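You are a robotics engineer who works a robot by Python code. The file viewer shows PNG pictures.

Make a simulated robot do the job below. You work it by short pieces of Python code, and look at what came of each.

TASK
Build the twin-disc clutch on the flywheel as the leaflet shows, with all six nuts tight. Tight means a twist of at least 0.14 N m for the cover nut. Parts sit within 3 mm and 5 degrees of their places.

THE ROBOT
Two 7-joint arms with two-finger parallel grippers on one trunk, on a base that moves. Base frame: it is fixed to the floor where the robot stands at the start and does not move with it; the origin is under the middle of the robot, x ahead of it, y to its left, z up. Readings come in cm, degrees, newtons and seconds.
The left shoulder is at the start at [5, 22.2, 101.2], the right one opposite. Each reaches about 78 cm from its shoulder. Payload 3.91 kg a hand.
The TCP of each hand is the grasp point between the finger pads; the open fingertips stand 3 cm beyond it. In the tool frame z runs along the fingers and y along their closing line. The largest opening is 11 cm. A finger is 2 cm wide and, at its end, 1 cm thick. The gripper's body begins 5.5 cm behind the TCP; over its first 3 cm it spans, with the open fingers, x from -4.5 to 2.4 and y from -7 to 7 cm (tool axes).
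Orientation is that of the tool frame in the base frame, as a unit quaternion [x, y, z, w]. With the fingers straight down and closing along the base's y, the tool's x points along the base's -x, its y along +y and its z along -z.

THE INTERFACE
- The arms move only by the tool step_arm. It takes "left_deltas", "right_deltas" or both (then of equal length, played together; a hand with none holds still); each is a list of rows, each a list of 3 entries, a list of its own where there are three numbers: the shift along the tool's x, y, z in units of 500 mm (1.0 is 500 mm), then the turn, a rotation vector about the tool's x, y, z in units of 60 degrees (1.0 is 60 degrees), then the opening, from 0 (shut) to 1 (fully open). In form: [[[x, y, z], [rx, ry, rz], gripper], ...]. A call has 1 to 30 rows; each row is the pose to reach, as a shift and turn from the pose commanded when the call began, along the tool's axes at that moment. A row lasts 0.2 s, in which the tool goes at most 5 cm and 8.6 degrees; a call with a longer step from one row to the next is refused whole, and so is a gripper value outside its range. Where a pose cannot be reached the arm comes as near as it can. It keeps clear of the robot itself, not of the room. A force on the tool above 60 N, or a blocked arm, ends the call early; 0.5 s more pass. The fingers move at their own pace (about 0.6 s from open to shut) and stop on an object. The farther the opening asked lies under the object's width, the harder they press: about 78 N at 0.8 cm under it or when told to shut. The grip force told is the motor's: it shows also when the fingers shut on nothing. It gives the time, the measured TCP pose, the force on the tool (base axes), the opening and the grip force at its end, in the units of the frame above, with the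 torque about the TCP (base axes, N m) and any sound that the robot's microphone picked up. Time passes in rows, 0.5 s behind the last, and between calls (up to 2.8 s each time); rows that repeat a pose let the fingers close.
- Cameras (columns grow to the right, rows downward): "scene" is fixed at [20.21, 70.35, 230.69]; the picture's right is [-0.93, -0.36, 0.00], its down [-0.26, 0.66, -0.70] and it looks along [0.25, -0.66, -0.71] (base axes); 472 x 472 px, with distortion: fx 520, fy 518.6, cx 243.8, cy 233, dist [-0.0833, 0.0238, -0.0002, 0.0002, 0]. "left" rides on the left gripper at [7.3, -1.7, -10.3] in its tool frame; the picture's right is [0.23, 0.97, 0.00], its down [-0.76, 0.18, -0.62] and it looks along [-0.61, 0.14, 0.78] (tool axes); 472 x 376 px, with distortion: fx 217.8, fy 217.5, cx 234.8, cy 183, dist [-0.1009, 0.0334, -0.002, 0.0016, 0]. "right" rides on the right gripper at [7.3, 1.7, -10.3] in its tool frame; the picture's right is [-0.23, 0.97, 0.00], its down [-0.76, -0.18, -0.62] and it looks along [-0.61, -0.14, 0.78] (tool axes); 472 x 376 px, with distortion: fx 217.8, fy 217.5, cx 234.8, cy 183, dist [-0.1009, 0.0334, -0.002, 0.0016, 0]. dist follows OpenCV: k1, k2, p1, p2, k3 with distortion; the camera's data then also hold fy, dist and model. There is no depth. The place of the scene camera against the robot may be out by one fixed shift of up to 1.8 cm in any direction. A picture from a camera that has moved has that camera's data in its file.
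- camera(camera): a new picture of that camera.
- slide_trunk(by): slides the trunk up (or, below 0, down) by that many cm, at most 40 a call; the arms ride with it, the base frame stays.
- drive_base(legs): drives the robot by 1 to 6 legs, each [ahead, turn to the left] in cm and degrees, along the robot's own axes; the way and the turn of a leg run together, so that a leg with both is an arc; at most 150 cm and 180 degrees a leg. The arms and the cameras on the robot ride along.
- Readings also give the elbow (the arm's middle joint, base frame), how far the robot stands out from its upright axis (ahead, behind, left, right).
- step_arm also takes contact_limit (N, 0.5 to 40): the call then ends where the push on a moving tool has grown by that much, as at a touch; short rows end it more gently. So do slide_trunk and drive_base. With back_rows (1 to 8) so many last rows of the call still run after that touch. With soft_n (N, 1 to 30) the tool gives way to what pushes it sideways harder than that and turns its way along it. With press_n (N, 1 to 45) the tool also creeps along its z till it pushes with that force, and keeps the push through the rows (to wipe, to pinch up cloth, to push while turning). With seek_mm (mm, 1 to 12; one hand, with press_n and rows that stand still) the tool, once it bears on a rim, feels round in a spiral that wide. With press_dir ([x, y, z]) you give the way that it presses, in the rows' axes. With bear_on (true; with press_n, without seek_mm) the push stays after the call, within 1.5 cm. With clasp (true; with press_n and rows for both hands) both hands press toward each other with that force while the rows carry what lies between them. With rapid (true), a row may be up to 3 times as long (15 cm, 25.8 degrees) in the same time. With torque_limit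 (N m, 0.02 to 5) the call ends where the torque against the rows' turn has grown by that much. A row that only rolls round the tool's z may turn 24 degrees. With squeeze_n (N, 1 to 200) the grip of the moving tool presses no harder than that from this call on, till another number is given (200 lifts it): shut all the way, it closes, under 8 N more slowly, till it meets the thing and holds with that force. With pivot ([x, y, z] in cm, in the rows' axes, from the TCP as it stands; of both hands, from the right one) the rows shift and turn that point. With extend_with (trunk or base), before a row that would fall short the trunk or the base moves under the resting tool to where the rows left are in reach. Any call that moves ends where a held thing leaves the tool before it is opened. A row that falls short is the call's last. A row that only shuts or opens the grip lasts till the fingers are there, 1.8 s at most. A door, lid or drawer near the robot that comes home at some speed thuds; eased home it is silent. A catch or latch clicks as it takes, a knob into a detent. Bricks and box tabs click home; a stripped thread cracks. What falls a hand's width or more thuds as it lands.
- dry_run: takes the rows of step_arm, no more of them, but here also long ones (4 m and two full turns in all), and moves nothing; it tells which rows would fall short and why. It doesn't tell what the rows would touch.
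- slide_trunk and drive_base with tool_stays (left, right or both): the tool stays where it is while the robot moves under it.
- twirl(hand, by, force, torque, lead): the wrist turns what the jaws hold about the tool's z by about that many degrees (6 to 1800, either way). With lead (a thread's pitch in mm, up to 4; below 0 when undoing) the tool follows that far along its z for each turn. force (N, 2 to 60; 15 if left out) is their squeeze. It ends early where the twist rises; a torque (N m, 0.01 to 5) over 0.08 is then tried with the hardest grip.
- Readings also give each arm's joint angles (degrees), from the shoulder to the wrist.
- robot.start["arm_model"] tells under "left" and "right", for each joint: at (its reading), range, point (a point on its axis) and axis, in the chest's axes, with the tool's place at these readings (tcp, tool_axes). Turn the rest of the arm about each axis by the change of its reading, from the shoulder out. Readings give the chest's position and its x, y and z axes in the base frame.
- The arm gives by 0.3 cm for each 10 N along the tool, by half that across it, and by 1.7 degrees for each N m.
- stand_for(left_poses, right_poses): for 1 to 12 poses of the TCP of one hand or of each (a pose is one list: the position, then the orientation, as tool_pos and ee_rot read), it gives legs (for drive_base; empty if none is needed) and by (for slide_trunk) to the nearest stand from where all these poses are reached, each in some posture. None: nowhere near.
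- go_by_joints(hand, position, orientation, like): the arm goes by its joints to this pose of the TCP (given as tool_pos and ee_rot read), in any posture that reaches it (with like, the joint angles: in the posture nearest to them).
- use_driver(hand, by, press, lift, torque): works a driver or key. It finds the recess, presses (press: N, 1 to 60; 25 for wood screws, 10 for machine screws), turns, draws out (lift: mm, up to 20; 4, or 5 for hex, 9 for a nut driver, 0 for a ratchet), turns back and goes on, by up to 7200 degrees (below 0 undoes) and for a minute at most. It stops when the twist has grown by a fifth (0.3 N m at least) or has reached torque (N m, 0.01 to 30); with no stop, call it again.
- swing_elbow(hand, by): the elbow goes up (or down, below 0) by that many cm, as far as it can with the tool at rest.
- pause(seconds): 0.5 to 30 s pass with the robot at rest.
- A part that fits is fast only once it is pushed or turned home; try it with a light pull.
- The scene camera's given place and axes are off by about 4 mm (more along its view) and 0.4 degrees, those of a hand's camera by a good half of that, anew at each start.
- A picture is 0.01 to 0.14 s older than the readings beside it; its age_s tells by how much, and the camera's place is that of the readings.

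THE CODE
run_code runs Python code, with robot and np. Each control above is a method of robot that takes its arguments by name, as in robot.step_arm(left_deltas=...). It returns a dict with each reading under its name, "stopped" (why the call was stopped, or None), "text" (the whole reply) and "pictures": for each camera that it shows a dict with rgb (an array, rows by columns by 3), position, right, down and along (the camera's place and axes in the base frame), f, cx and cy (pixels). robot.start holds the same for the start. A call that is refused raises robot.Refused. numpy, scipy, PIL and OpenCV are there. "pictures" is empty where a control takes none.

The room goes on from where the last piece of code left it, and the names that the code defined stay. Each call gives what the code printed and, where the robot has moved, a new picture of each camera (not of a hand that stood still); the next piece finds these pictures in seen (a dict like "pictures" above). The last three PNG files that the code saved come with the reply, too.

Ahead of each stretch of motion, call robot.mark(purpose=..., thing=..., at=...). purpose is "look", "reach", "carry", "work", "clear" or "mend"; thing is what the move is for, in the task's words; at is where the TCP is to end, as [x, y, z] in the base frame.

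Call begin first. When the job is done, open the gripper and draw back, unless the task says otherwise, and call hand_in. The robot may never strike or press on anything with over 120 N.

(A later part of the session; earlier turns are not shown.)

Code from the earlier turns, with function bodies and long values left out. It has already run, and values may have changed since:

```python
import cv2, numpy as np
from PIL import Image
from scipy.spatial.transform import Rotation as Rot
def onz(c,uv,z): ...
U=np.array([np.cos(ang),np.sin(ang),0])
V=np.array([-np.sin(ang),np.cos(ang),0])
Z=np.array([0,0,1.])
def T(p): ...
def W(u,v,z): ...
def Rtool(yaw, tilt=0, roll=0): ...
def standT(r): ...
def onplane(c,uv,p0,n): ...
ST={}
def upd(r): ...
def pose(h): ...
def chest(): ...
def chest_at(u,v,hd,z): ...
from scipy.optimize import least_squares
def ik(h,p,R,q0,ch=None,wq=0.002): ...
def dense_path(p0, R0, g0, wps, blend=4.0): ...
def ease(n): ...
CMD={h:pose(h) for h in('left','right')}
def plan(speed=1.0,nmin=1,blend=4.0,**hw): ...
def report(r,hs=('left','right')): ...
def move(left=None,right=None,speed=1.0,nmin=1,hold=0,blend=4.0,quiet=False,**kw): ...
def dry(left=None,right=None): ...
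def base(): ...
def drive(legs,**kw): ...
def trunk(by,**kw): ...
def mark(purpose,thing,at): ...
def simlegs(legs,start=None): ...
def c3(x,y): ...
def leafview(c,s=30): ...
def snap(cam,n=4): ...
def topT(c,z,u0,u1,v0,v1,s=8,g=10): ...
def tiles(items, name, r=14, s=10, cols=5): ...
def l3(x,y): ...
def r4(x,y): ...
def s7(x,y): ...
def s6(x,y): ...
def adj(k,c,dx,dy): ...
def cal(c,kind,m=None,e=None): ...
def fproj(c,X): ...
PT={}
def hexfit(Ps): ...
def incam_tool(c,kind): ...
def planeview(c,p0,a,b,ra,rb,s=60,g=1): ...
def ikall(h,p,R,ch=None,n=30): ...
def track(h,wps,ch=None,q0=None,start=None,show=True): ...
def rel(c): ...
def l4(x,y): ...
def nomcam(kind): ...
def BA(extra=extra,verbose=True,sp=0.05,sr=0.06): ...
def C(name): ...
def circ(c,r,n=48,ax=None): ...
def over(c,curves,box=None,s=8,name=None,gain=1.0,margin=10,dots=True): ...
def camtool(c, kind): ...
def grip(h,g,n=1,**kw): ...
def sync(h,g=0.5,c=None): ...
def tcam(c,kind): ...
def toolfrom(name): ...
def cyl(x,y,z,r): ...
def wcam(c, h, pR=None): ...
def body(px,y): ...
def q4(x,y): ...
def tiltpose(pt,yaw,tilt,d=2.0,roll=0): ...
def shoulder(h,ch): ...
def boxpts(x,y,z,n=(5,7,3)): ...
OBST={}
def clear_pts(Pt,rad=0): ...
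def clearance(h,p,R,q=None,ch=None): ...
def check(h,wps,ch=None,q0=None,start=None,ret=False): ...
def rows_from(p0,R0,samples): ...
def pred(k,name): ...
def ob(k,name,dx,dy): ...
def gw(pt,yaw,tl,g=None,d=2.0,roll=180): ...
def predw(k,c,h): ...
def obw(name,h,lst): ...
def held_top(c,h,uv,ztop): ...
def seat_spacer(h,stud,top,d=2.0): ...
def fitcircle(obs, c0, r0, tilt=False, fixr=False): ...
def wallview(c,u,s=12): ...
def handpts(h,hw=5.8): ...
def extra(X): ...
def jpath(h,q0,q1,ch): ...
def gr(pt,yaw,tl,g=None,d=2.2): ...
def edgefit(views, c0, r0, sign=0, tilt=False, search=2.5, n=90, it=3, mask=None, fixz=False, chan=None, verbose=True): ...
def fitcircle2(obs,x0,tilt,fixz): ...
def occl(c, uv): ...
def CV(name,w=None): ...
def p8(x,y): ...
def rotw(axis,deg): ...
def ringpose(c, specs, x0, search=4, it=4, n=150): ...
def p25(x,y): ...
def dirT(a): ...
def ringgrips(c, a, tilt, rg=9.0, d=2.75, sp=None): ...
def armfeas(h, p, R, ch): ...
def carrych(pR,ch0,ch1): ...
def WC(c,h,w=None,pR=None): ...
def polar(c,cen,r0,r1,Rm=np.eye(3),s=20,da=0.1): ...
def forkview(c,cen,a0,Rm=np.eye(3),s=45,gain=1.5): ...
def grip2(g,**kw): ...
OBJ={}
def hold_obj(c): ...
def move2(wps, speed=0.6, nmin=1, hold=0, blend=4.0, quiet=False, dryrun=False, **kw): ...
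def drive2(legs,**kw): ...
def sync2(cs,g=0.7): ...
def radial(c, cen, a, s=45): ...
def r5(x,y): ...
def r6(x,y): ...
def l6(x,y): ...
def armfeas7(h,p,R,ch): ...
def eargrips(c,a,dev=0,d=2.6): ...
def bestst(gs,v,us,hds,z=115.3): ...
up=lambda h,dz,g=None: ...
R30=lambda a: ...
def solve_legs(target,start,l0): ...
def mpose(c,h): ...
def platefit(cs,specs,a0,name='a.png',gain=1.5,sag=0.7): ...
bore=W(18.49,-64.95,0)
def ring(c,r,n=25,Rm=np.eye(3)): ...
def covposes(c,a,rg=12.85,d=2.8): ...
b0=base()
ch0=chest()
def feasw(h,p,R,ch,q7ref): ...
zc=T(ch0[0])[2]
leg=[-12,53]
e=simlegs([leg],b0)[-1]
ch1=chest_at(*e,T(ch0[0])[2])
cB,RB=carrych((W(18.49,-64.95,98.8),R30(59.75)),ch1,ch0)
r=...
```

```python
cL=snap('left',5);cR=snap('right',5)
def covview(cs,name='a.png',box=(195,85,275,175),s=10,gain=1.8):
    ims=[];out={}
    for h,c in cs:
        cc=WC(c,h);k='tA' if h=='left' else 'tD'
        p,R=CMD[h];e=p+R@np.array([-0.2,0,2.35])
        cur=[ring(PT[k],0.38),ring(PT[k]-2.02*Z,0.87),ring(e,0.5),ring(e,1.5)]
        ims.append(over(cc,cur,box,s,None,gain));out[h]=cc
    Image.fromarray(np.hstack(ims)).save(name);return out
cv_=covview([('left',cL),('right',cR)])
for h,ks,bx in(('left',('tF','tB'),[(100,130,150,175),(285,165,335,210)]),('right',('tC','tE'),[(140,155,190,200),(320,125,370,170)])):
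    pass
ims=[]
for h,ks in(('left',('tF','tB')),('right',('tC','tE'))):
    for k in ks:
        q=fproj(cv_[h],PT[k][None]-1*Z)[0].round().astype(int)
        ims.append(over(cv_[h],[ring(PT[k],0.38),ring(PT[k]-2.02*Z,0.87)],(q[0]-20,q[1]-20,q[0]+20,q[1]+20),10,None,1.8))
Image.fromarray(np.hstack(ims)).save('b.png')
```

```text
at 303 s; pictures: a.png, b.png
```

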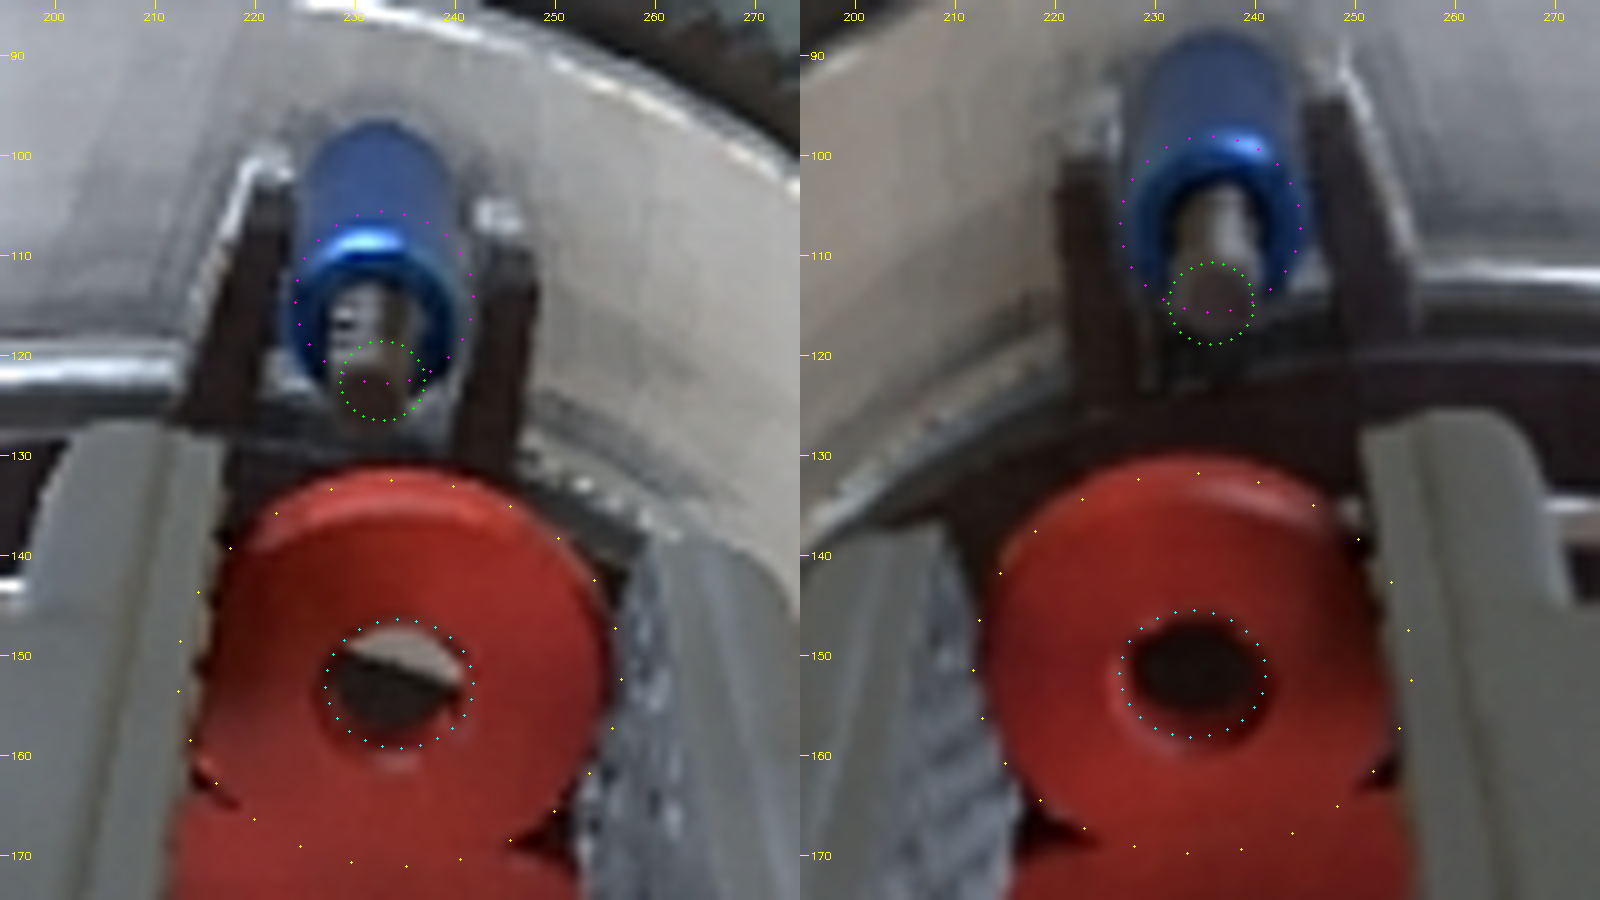

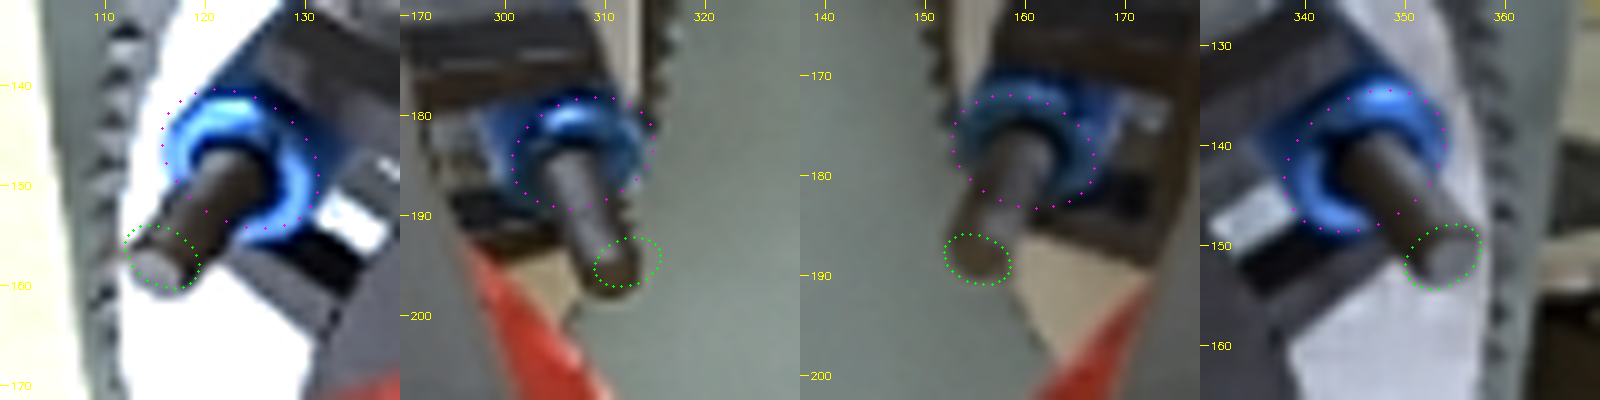

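```python
def pnp(c,h,obs,sp=0.08,sr=0.15,spx=0.5):
    p,R=mpose(c,h)
    def mk(x): return (p+x[:3],Rot.from_rotvec(np.radians(x[3:])).as_matrix()@R)
    P=np.array([o[0] for o in obs]);q=np.array([o[1] for o in obs],float)
    def f(x): return np.r_[(fproj(wcam(c,h,mk(x)),P)-q).ravel()/spx,x[:3]/sp,x[3:]/sr]
    s=least_squares(f,np.zeros(6));print(h,'d',s.x.round(2),'res',(s.fun[:-6]*spx).round(1));return mk(s.x)
oL=[(PT['tA'],(231.4,123.7)),(PT['tA']-2.02*Z,(231.6,115.3)),(PT['tF'],(115.6,158.3)),(PT['tB'],(310.5,195.7))]
oR=[(PT['tD'],(235.7,114.8)),(PT['tD']-2.02*Z,(235.8,107.3)),(PT['tC'],(155.5,188.3)),(PT['tE'],(354.0,151.5))]
HOLE={'left':(234.2,154.5),'right':(233.7,153.3)};EH={};E={}
for h,c,o_,k in(('left',cL,oL,'tA'),('right',cR,oR,'tD')):
    pR=pnp(c,h,o_);cc=wcam(c,h,pR)
    E[h]=onz(cc,HOLE[h],pR[0][2]-2.18);EH[h]=pR[1].T@(E[h]-pR[0])
    print(h,'tcp',T(pR[0]),'ear',T(E[h]),'in tool',EH[h],'ear-stud',T(E[h])-T(PT[k]))
print(np.linalg.norm(E['left']-E['right']),np.linalg.norm(PT['tA']-PT['tD']))
```

```text
left d [ 0.1   0.04 -0.01  0.02 -0.07 -0.03] res [ 0.1  0.   0.2  0.4 -0.2 -0.4  0.2 -0.2]
left tcp [ 18.76 -51.7  101.11] ear [ 18.74 -51.91  98.93] in tool [-0.22 -0.01  2.18] ear-stud [0.16 0.45 6.17]
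right d [-0.03  0.    0.    0.    0.01 -0.05] res [ 0.3  0.   0.1 -0.1 -0.2 -0.  -0.1  0.1]
right tcp [ 18.69 -77.43 101.03] ear [ 18.69 -77.24  98.85] in tool [-0.2  -0.    2.18] ear-stud [0.25 0.31 6.1 ]
25.339211715231077 25.201640779371456
at 303 s; pictures: none, as the robot has not moved
```

```python
c1=OBJ['c']-0.205*U-0.38*V;R1=rotw(Z,-0.2)@OBJ['R']
r=move2([(c1-2*Z,R1),(c1-5.3*Z,R1)],nmin=8,contact_limit=5,blend=1.0)
cL=snap('left',6);cR=snap('right',6)
cv_=covview([('left',cL),('right',cR)],box=(210,125,260,175),s=16,gain=2.5)
```

```text
t=305.8 stopped=None
 left: T[ 18.48 -52.06  95.79] F[1.8, 4.1, -9.4] Tq[0.07, 0.0, -0.05] w2.72 gf78.2 q[85.3, 1.2, -84.0, 63.1, -96.9, 93.5, 153.0] elb[  3.45 -27.51 113.42] err[0.01 0.14 0.09] [0.31 0.03 0.1 ]
 right: T[ 18.58 -77.81  95.94] F[-2.9, -5.0, -8.4] Tq[-0.04, -0.01, -0.05] w2.76 gf77.8 q[79.6, 48.8, -75.8, 83.9, -97.9, 95.7, 122.4] elb[ -7.01 -91.52 112.18] err[ 0.16 -0.02  0.25] [-0.36 -0.02  0.26]
 left joints allow a turn about the tool's z of: [320.0, -20.0]
 right joints allow a turn about the tool's z of: [50.0, -290.0]
 stops so far: 1
 chest [-31.45 -47.4  115.71]
at 306 s; pictures: scene, right, left, a.png
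```

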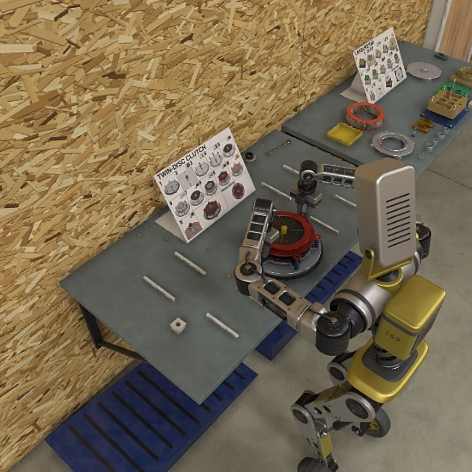

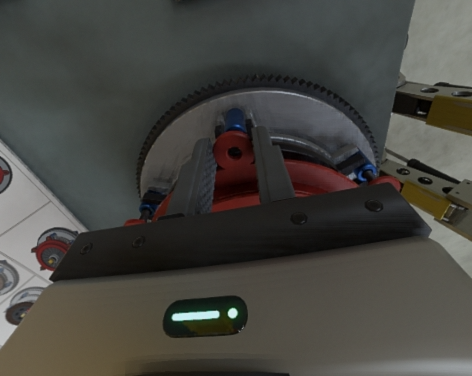

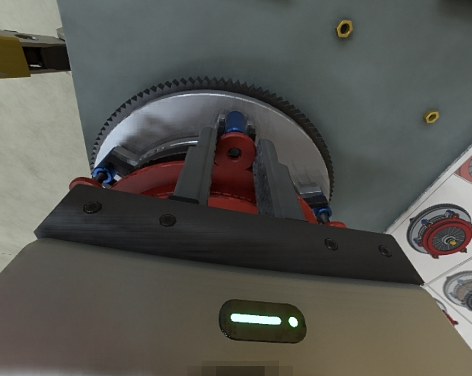

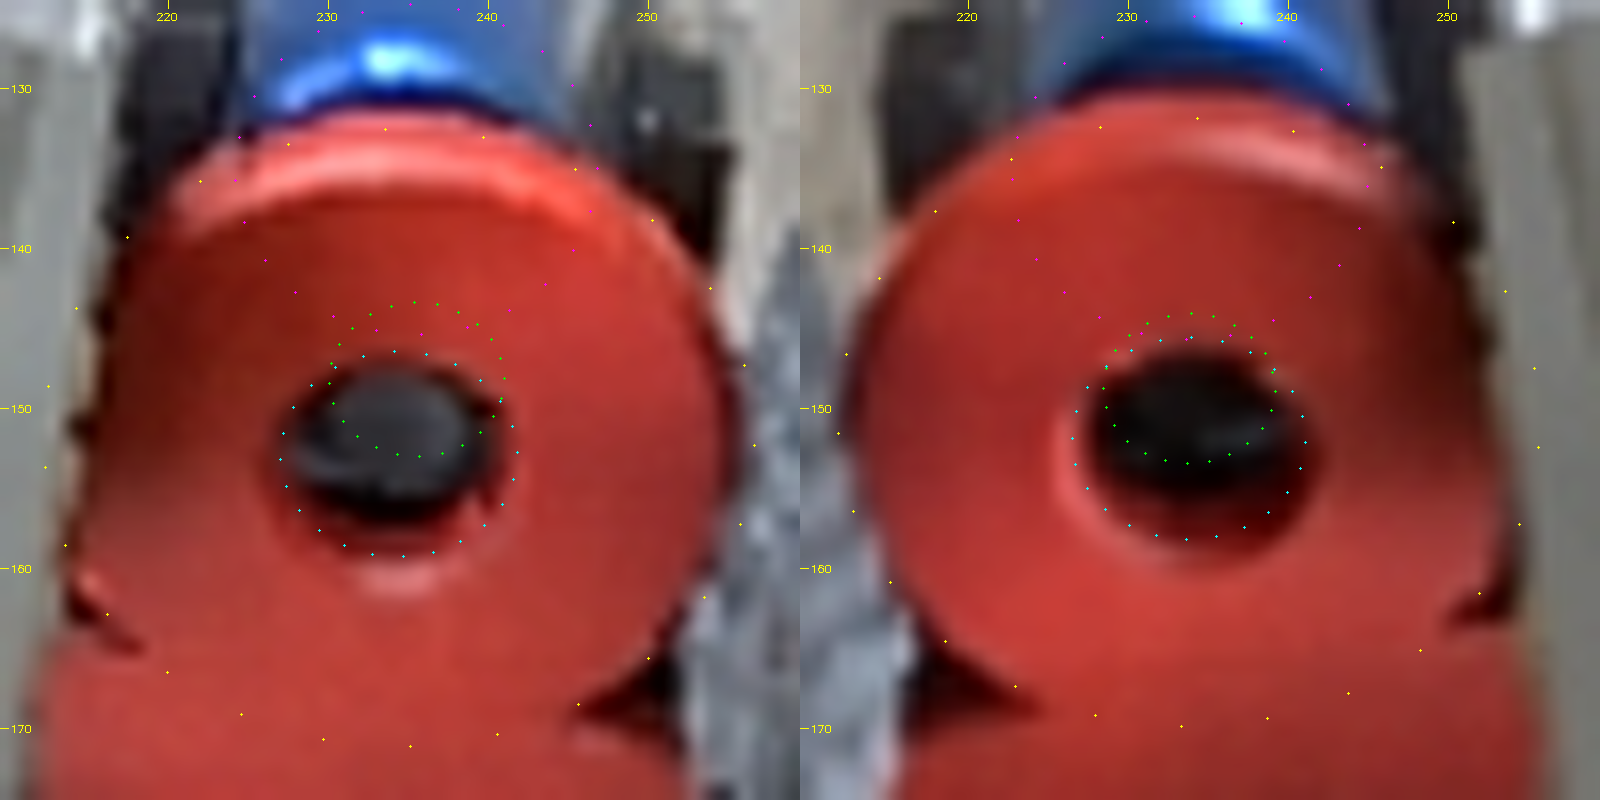

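```python
c1=OBJ['c']-0.03*U-0.04*V
r=move2([(c1-0.2*Z,OBJ['R']),(c1-2.7*Z,OBJ['R'])],nmin=10,contact_limit=7,blend=0.1)
cL=snap('left',4);cR=snap('right',4)
cv_=covview([('left',cL),('right',cR)],box=(200,115,270,185),s=11,gain=2.0)
```

```text
t=308.4 stopped=stopped in row 10 (left hand): the force on the tool changed by as much as was asked; the commanded pose now lies on the row's line, as far along as the tool got
 left: T[ 18.5  -52.22  93.66] F[1.2, 3.3, -8.7] Tq[-0.05, -0.01, 0.02] w2.72 gf78.0 q[83.4, 0.9, -85.2, 62.4, -98.1, 91.5, 152.6] elb[  3.56 -27.47 112.47] err[0.02 0.03 0.01] [ 0.53 -0.09  0.19]
 right: T[ 18.38 -77.92  93.64] F[-1.3, -4.4, -7.8] Tq[0.05, 0.01, 0.03] w2.76 gf77.8 q[77.2, 48.8, -76.4, 83.6, -99.1, 93.0, 122.2] elb[ -6.96 -91.43 111.53] err[-0.02 -0.03 -0.01] [-0.36 -0.02  0.1 ]
 left joints allow a turn about the tool's z of: [320.0, -20.0]
 right joints allow a turn about the tool's z of: [50.0, -290.0]
 stops so far: 1
 stopped in row 10 (left hand): the force on the tool changed by as much as was asked; the commanded pose now lies on the row's line, as far along as the tool got
 chest [-31.46 -47.4  115.7 ]
at 308 s; pictures: scene, right, left, a.png
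```

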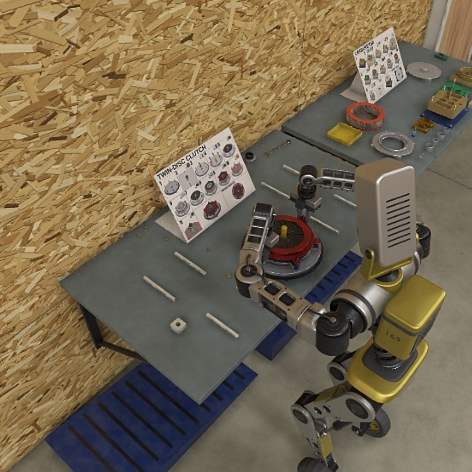

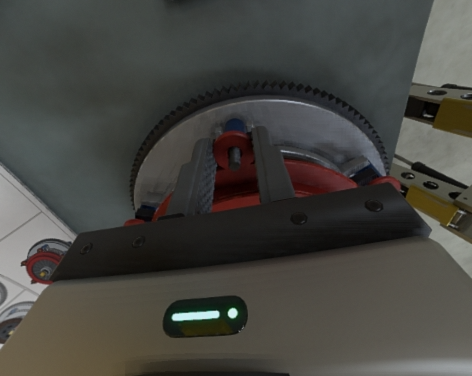

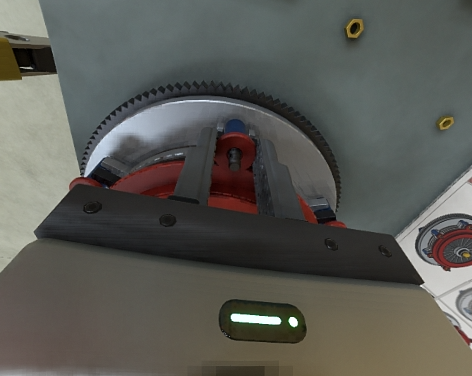

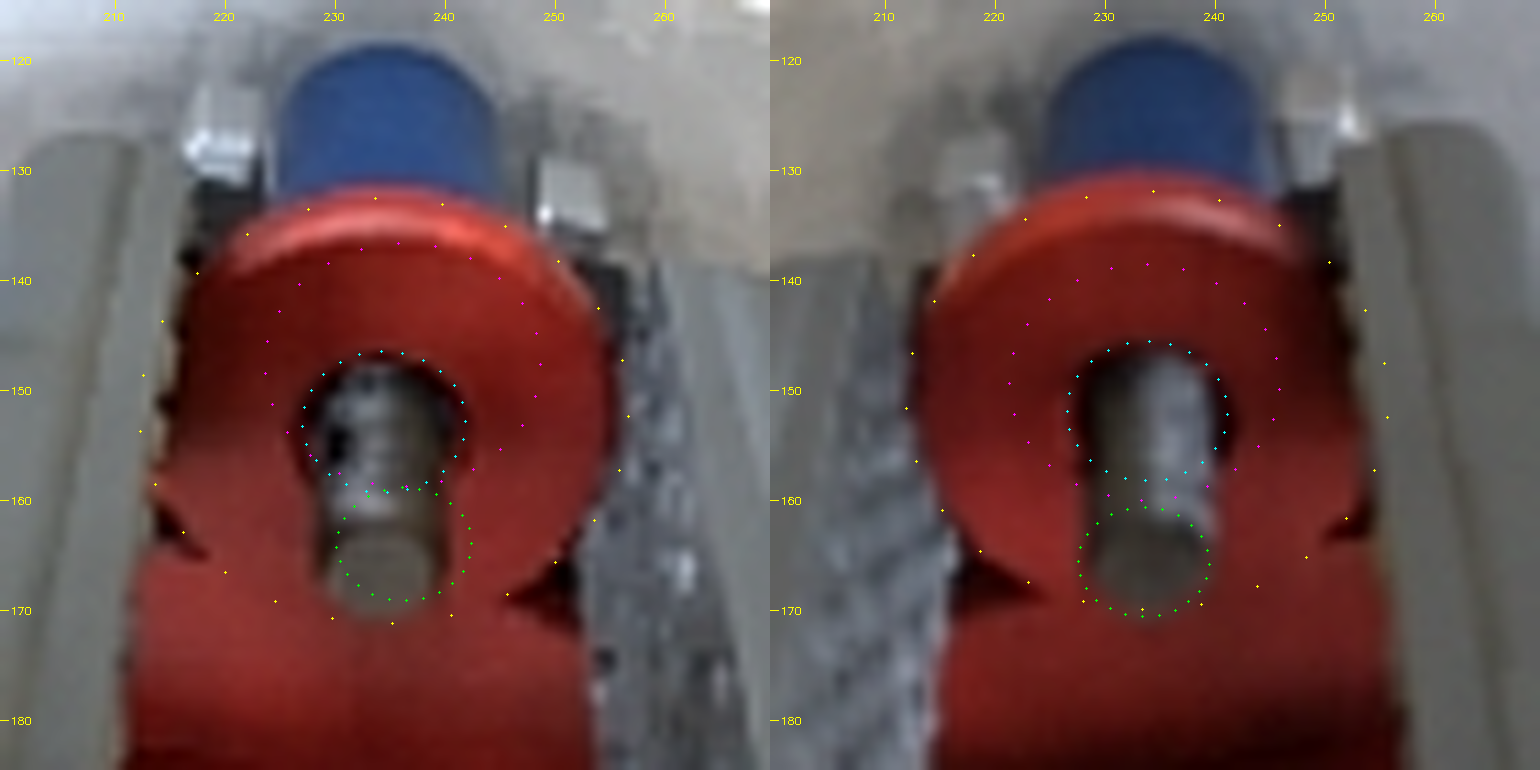

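```python
mark('clear','cover',CMD['left'][0])
r=grip2(0.36)
print(r['text'][-400:])
cL=snap('left',4);cR=snap('right',4)
cv_=covview([('left',cL),('right',cR)],box=(200,115,270,185),s=11,gain=2.0)
```

```text
t=309.7 stopped=None
 left: T[ 18.5  -52.19  93.62] F[0.6, 0.3, 0.5] Tq[-0.01, 0.01, -0.02] w3.96 gf0.2 q[83.1, 1.1, -85.0, 62.4, -98.0, 91.0, 152.3] elb[  3.5  -27.3  112.45] err[ 0.03  0.05 -0.03] [-0.24  0.2   0.1 ]
 right: T[ 18.37 -77.8   93.7 ] F[0.8, 0.0, 0.7] Tq[-0.01, -0.01, -0.01] w3.96 gf0.0 q[77.1, 48.7, -76.4, 83.5, -99.1, 92.9, 122.2] elb[ -7.22 -91.32 111.32] err[0.01 0.09 0.05] [-0.36 -0.02 -0.06]
 left_mean force: [0.22, 0.54, -1.09]
 right_mean force: [-0.05, -0.38, -0.79]
 left joints allow a turn about the tool's z of: [320.0, -20.0]
 right joints allow a turn about the tool's z of: [50.0, -290.0]
 stops so far: 1
 chest [-31.6  -47.28 115.88]
 -77.69, 111.32]
left joints allow a turn about the tool's z of: [320.0, -20.0]
right joints allow a turn about the tool's z of: [50.0, -290.0]
trunk travel left (down, up): [-40.0, 8.3]
robot x, y, heading: [14.42, -28.04, -20.2]
stands out: [56.4, 29.3, 29.3, 50.0]
chest position: [14.41, -28.16, 115.88]
chest axes: [[0.9386, -0.3449, 0.0], [0.3449, 0.9386, 0.0], [0.0, 0.0, 1.0]]
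stops so far: 1
at 310 s; pictures: scene, right, left, a.png
```

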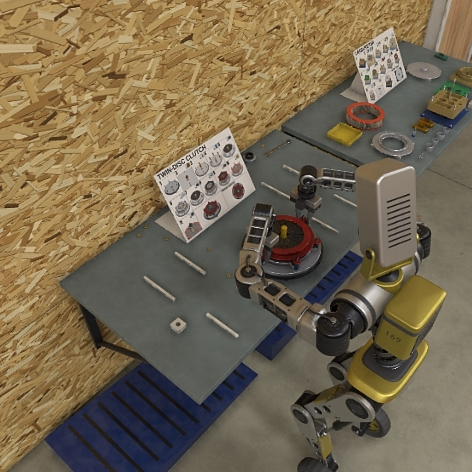

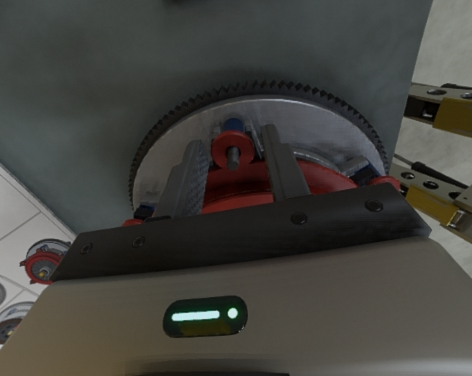

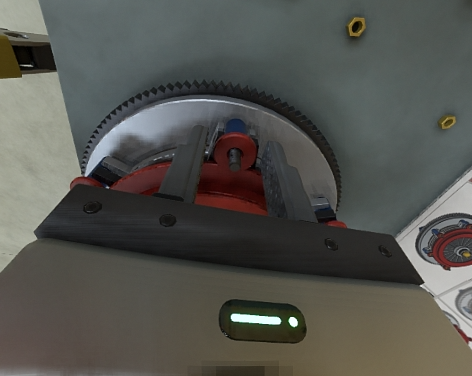

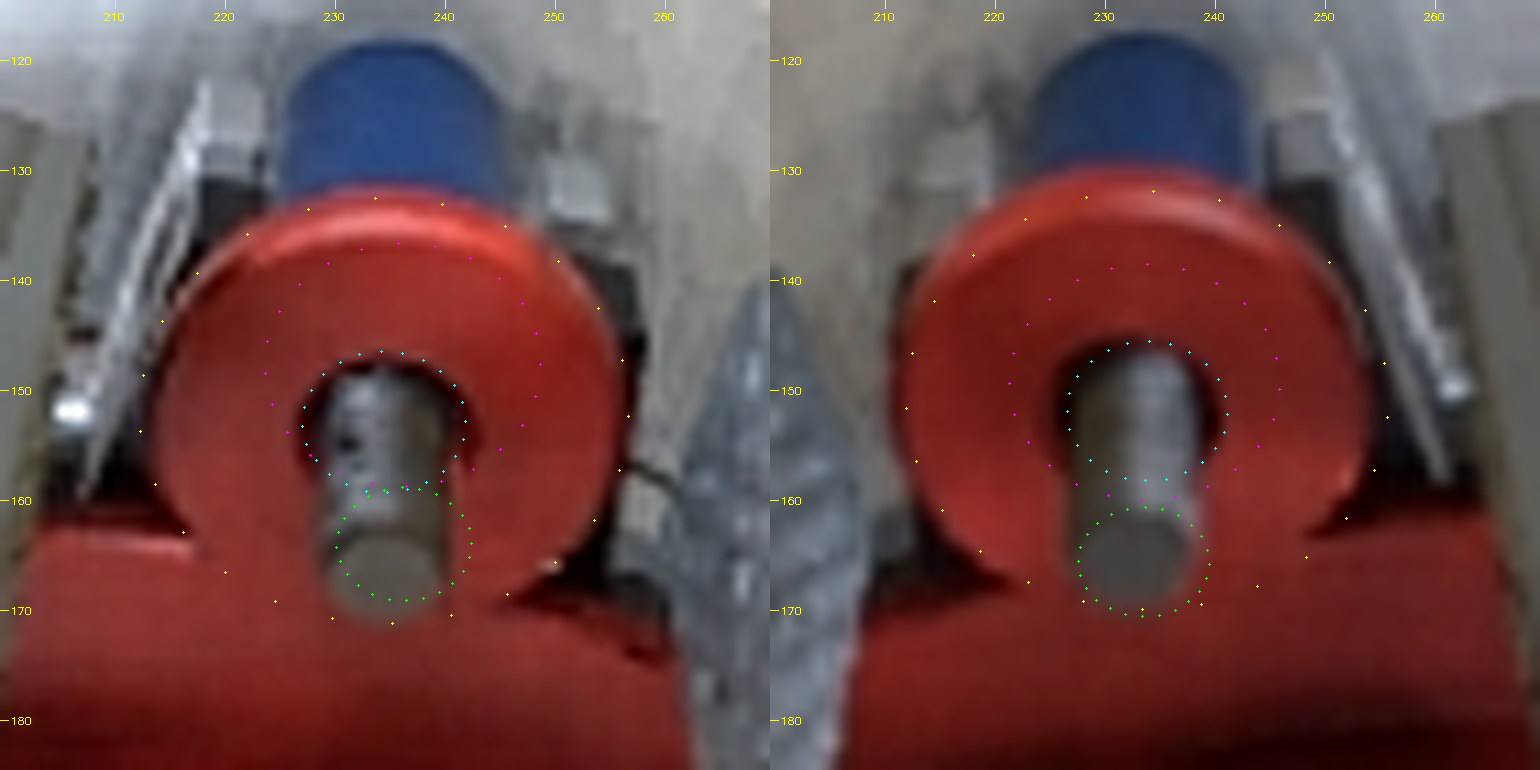

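```python
sync('left',0.7,cL);sync('right',0.7,cR)
cc=WC(cL,'left');ims=[]
for k in('n1','n2'):
    ims.append(planeview(cc,PT[k],U,-V,(-1.5,1.5),(-1.5,1.5),130,0))
Image.fromarray(np.hstack(ims)).save('a.png')
print({k:T(PT[k]) for k in PT if k[0]=='n'})
```

```text
{'n1': array([ 26.79, -43.06,  82.43]), 'n2': array([ 41.43, -48.13,  82.42]), 'n3': array([ 57.96, -41.51,  82.43]), 'n4': array([ 67.76, -35.55,  82.43]), 'n5': array([ 69.39, -40.48,  82.43]), 'n6': array([  67.39, -114.76,   82.58])}
at 310 s; pictures: a.png
```

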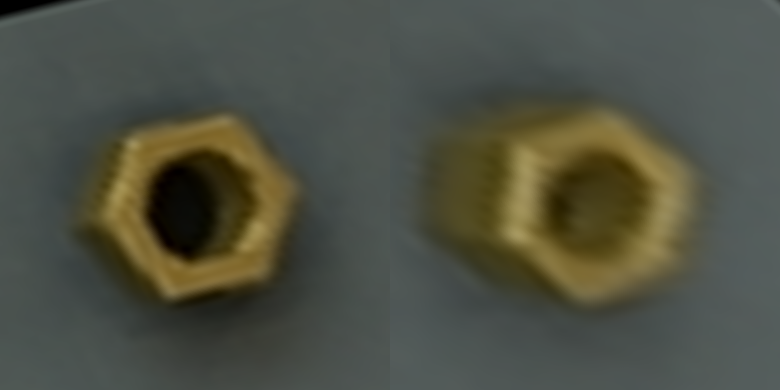

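```python
from scipy.spatial import ConvexHull
def hexv(c,th,rc,hh,Rm=None):
    a=np.radians(th)+np.arange(6)*np.pi/3;d=rc*(np.outer(np.cos(a),U)+np.outer(np.sin(a),V));P=np.vstack([d,d-hh*Z])
    return c+(P if Rm is None else P@Rm.T)
def nutfit(ccs,x0,free=(0,1,3),search=2.5,verbose=True,it=4):
    # x=(u,v,ztop,theta_corner,rc,h); silhouette of a hex prism against its ground
    x=np.array(x0,float);free=list(free)
    if isinstance(ccs,dict): ccs=[ccs]
    gs=[cv2.GaussianBlur(c['rgb'].astype(np.float32)@np.array([0.6,0.4,-1],np.float32),(0,0),0.5) for c in ccs]
    for k in range(it):
        data=[]
        for c,g in zip(ccs,gs):
            q=fproj(c,hexv(W(*x[:3]),*x[3:]));hv=ConvexHull(q).vertices;cen=q.mean(0)
            for i,j in zip(hv,np.roll(hv,-1)):
                L=np.linalg.norm(q[j]-q[i])
                if L<1.5: continue
                nr=np.array([q[j][1]-q[i][1],q[i][0]-q[j][0]])/L;nr*=np.sign(nr@(q[i]-cen))
                for t in np.linspace(0.2,0.8,max(2,int(L/1.2))):
                    p=q[i]+t*(q[j]-q[i])
                    if p[0]<2 or p[0]>469 or p[1]<2 or occl(c,p[None])[0]: continue
                    s=np.arange(-search,search+.01,.1)*(1 if k<2 else .6);Pq=(p+s[:,None]*nr).astype(np.float32)
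                    v=cv2.remap(g,Pq[None,:,0].copy(),Pq[None,:,1].copy(),cv2.INTER_CUBIC);dv=-np.gradient(cv2.GaussianBlur(v,(0,0),3)[0]);m=dv.argmax()
                    if 2<m<len(s)-3: data.append((c,i,j,t,Pq[m],nr))
        def f(y):
            z=x.copy();z[free]=y;Pv=hexv(W(*z[:3]),*z[3:]);qs={id(c):fproj(c,Pv) for c in ccs}
            return np.array([((qs[id(c)][i]*(1-t)+qs[id(c)][j]*t)-p)@nr for c,i,j,t,p,nr in data])
        s_=least_squares(f,x[free],loss='cauchy',f_scale=0.5,x_scale=np.array([1,1,1,60,1,1])[free]);x[free]=s_.x
    if verbose: print('nut',x.round(2),'med %.2f n %d'%(np.median(np.abs(s_.fun)),len(data)))
    return x
def nutover(cc,x,s=12,m=8,gain=1.5):
    Pv=hexv(W(*x[:3]),*x[3:]);cur=[np.vstack([np.linspace(Pv[o+i],Pv[o+(i+1)%6],5) for i in range(6)]) for o in(0,6)]
    q=fproj(cc,Pv).mean(0).round().astype(int);w=22
    x0,y0=np.clip(q-w,0,[472-2*w,376-2*w]);return over(cc,cur,(x0,y0,x0+2*w,y0+2*w),s,None,gain)
NX={};ims=[]
for k,th in(('n1',11),('n2',24)):
    NX[k]=nutfit(cc,(*T(PT[k])[:2],82.55,th,0.76,0.65),free=(0,1,3,4,5));ims.append(nutover(cc,NX[k]))
Image.fromarray(np.hstack(ims)).save('a.png')
OBST.pop('cover',None);OBST['drum']=(18.5,-64.95,10.2,93.0);OBST['fly']=(18.5,-64.95,15.5,91.5)
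n1=W(*NX['n1'][:2],0);Rn=Rtool(NX['n1'][3]+60,0,180)
wl=[(CMD['left'][0]+4.5*Z,CMD['left'][1],None),(n1+98*Z,Rn,None),(n1+89*Z,Rn,0.25)]
wr=[(CMD['right'][0]+6*Z,CMD['right'][1],None),(W(4.7,-76.8,106),Rtool(9.5,22,180),0.25)]
d=dry(left=wl+[(n1+85*Z,Rn,0.25)],right=wr);check('left',wl+[(n1+85*Z,Rn,0.25)]);check('right',wr)
```

```text
nut [ 26.77 -43.15  82.55  13.42   0.76   0.26] med 0.17 n 47
nut [ 41.47 -48.2   82.55  15.81   0.7    0.68] med 0.11 n 38
17 rows; every row is in reach
 end q [  77.    0.  -87.   35. -100.   81.  110.] elb [  3. -28. 109.] err 0.00 margin 19 {'fly': 3.3, 'tA': 5.8, 'drum': 8.6, 'table': 8.6}
 end q [ 87.  80. -68. 132. -92.  88.  41.] elb [-21. -99. 116.] err 0.00 margin 12 {'drum': 8.9, 'tool': 9.1, 'tD': 9.1, 'tE': 10.2}
at 310 s; pictures: scene, a.png
```

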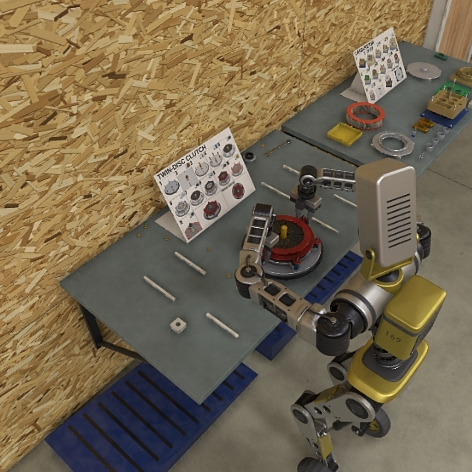

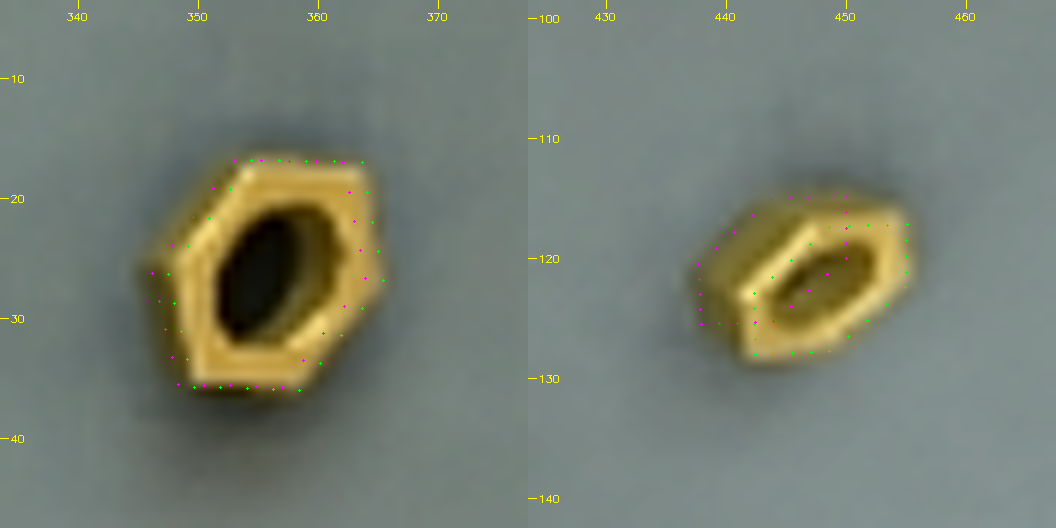

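```python
Rn=Rtool(72,0,180)
wl=[(CMD['left'][0]+4.5*Z,CMD['left'][1],None),(n1+97.5*Z,Rn,0.3),(n1+88*Z,Rn,0.25)]
mark('reach','first nut',n1+85*Z)
r=move(left=wl,right=wr,blend=3.0)
cL=snap('left',4);sync('left',0.5,cL)
cc=WC(cL,'left')
x=nutfit(cc,(*NX['n1'][:2],82.55,12,0.76,0.65),free=(0,1,3,4))
Image.fromarray(np.hstack([nutover(cc,x),cv2.resize(planeview(cc,W(*x[:3]),U,-V,(-1.5,1.5),(-1.5,1.5),130,0),(528,528))])).save('a.png')
```

```text
t=313.5 stopped=None
 left: T[ 26.76 -43.08  87.91] F[0.0, 0.1, -0.3] Tq[-0.01, 0.01, -0.04] w2.84 gf0.0 q[79.5, 2.3, -86.8, 39.4, -99.1, 83.7, 110.6] elb[  3.08 -26.76 110.08] err[ 0.01  0.07 -0.09] [ 0.21 -0.15 -0.23]
 right: T[  4.7  -76.7  106.19] F[0.3, 0.5, 0.1] Tq[0.01, 0.01, 0.01] w2.74 gf0.2 q[83.9, 79.5, -64.6, 132.3, -92.3, 88.6, 41.3] elb[-20.87 -98.78 115.86] err[0.03 0.1  0.19] [ 0.01 -0.1   0.08]
 left joints allow a turn about the tool's z of: [280.0, -60.0]
 right joints allow a turn about the tool's z of: [130.0, -210.0]
 stops so far: 1
 chest [-31.61 -47.27 115.88]
nut [ 26.67 -43.15  82.55  11.24   0.72   0.65] med 0.27 n 45
at 313 s; pictures: scene, right, left, a.png
```

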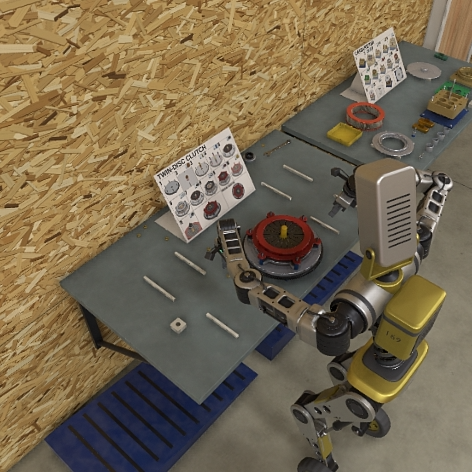

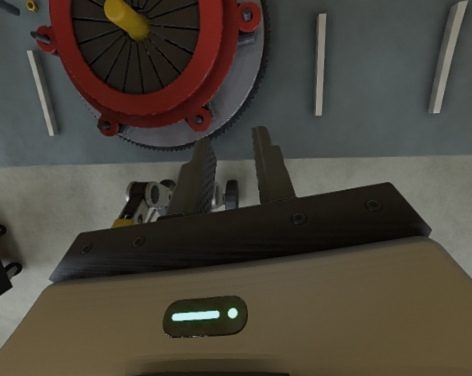

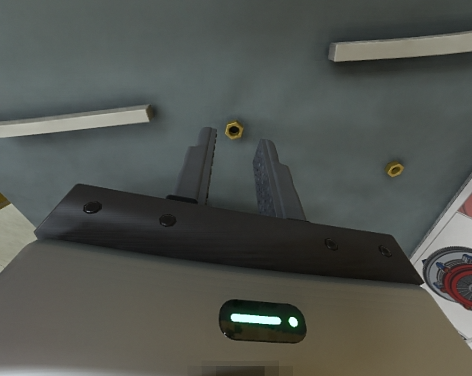

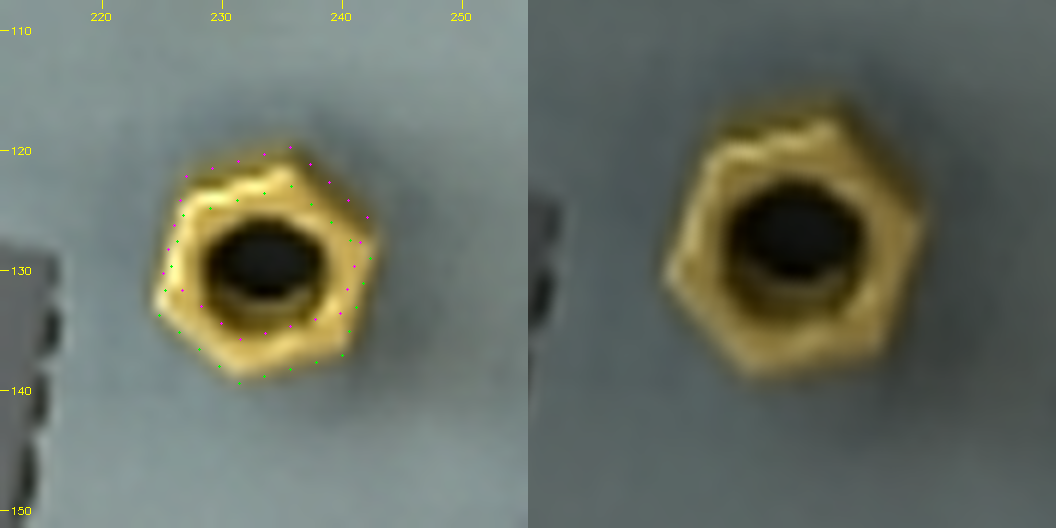

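```python
x2=edgefit([(cc,None)],(26.67,-43.07,82.45),0.4,sign=1,chan=[0.6,0.4,0],fixz=True,search=2)
pn=W(x2[0],x2[1],84.95)
r=move(left=[(pn,Rn,0.25)],contact_limit=3,nmin=4)
r=grip('left',0,squeeze_n=40)
cL0=snap('left',3)
if 1.0<ST['left_width']<1.5:
    mark('carry','first nut',PT['tA']+3*Z)
    r=move(left=[(pn+13*Z,Rn,0),(PT['tA']+6.2*Z,Rn,0)],blend=3.0)
    cL=snap('left',5);sync('left',0.5,cL)
    cc=WC(cL,'left')
    over(cc,[ring(PT['tA'],0.38),ring(CMD['left'][0]-2.5*Z,0.4)],(200,110,270,185),12,'a.png',1.6)
```

```text
c [ 26.67 -43.15  82.45] r 0.43 lean [ 0. -0.] med 0.014 [90]
t=315.1 stopped=None
 left: T[ 26.81 -43.29  85.06] F[0.0, 0.5, 0.1] Tq[0.0, 0.02, 0.06] w2.84 gf0.1 q[76.8, 0.6, -87.6, 35.8, -99.9, 80.7, 109.1] elb[  2.94 -27.71 109.13] err[ 0.09 -0.18  0.11] [ 0.31 -0.1  -0.23]
 left joints allow a turn about the tool's z of: [280.0, -60.0]
 stops so far: 1
 chest [-31.62 -47.28 115.88]
t=316.1 stopped=None
 left: T[ 26.77 -43.31  85.05] F[0.4, 0.5, 0.4] Tq[0.03, 0.02, 0.01] w1.23 gf25.4 q[76.7, 0.5, -87.5, 35.5, -99.7, 80.8, 108.8] elb[  2.94 -27.71 109.13] err[ 0.05 -0.19  0.1 ] [ 0.1   0.05 -0.23]
 left_mean force: [-0.14, 0.05, 0.23]
 right_mean force: [-0.2, 0.09, -0.25]
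 left joints allow a turn about the tool's z of: [280.0, -60.0]
 stops so far: 1
 chest [-31.62 -47.28 115.88]
t=318.1 stopped=None
 left: T[ 18.55 -52.46  98.99] F[0.7, -0.5, 0.3] Tq[-0.01, 0.02, -0.02] w1.21 gf38.3 q[88.8, 0.4, -83.0, 61.9, -94.2, 95.5, 134.9] elb[  3.87 -27.54 115.3 ] err[-0.06 -0.09  0.03] [-0.15  0.05  0.18]
 left joints allow a turn about the tool's z of: [300.0, -40.0]
 stops so far: 1
 chest [-31.62 -47.28 115.88]
at 318 s; pictures: scene, left, a.png
```

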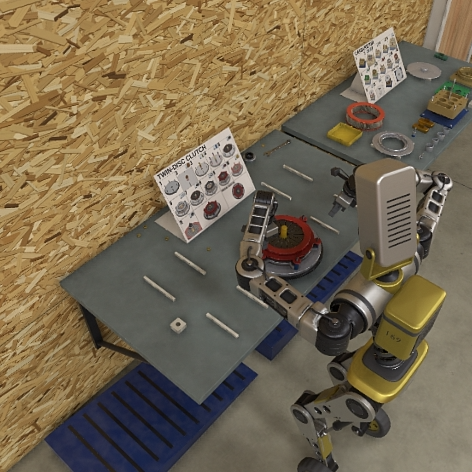

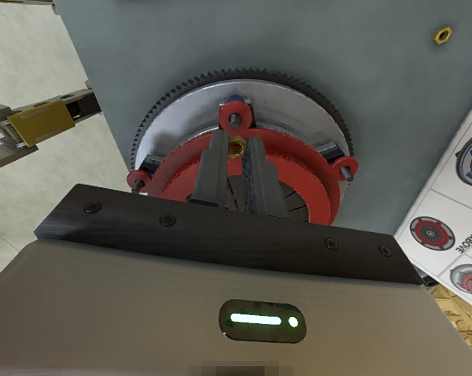

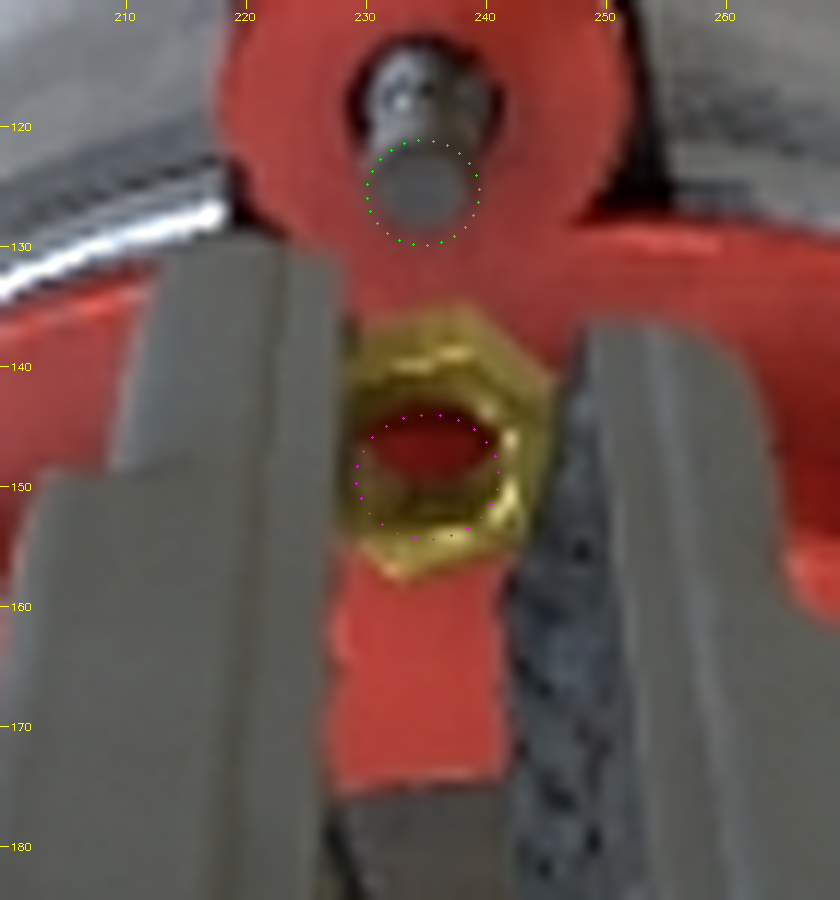

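```python
st=onz(cc,(234.6,125.7),92.78);nu=onz(cc,(235.4,148.5),CMD['left'][0][2]-2.55)
print(T(st),T(nu),CMD['left'][1].T@(nu-CMD['left'][0]))
dxy=(st-nu)*[1,1,0];p1=CMD['left'][0]+dxy
p1[2]=96.6
r=move(left=[(p1,Rn,0),(p1-1.3*Z,Rn,0)],contact_limit=3,nmin=8,blend=0.3)
print(r['text'][:200])
cL=snap('left',4);cc=WC(cL,'left')
over(cc,[ring(PT['tA'],0.38),ring(CMD['left'][0]-2.55*Z,0.4)],(205,120,265,175),14,'a.png',1.8);
```

```text
[ 18.57 -52.35  92.78] [ 18.62 -52.38  96.47] [0.04 0.01 2.55]
t=320.3 stopped=stopped in row 8 (left hand): the force on the tool changed by as much as was asked; the commanded pose now lies on the row's line, as far along as the tool got
 left: T[ 18.44 -52.35  95.93] F[0.3, -0.5, -0.2] Tq[0.02, 0.0, 0.02] w1.21 gf38.1 q[86.0, 0.9, -84.9, 62.8, -96.1, 92.6, 135.2] elb[  3.23 -27.45 113.84] err[0. 0. 0.] [0. 0. 0.]
 left joints allow a turn about the tool's z of: [300.0, -40.0]
 stops so far: 1
 stopped in row 8 (left hand): the force on the tool changed by as much as was asked; the commanded pose now lies on the row's line, as far along as the tool got
 chest [-31.62 -47.28 115.87]
t: 320.3
left_tool_pos: [60.19, -49.0, 95.93]
left_ee_rot: [0.894, 0.449, 0.002, 0.0]
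left_wrist_force: [0.3, -0.5, -0.2]
left_torque: [0.02, 0.0, 0.02]
left_width: 1.21
left_gripper_force: 38.1
left_
at 320 s; pictures: scene, left, a.png
```

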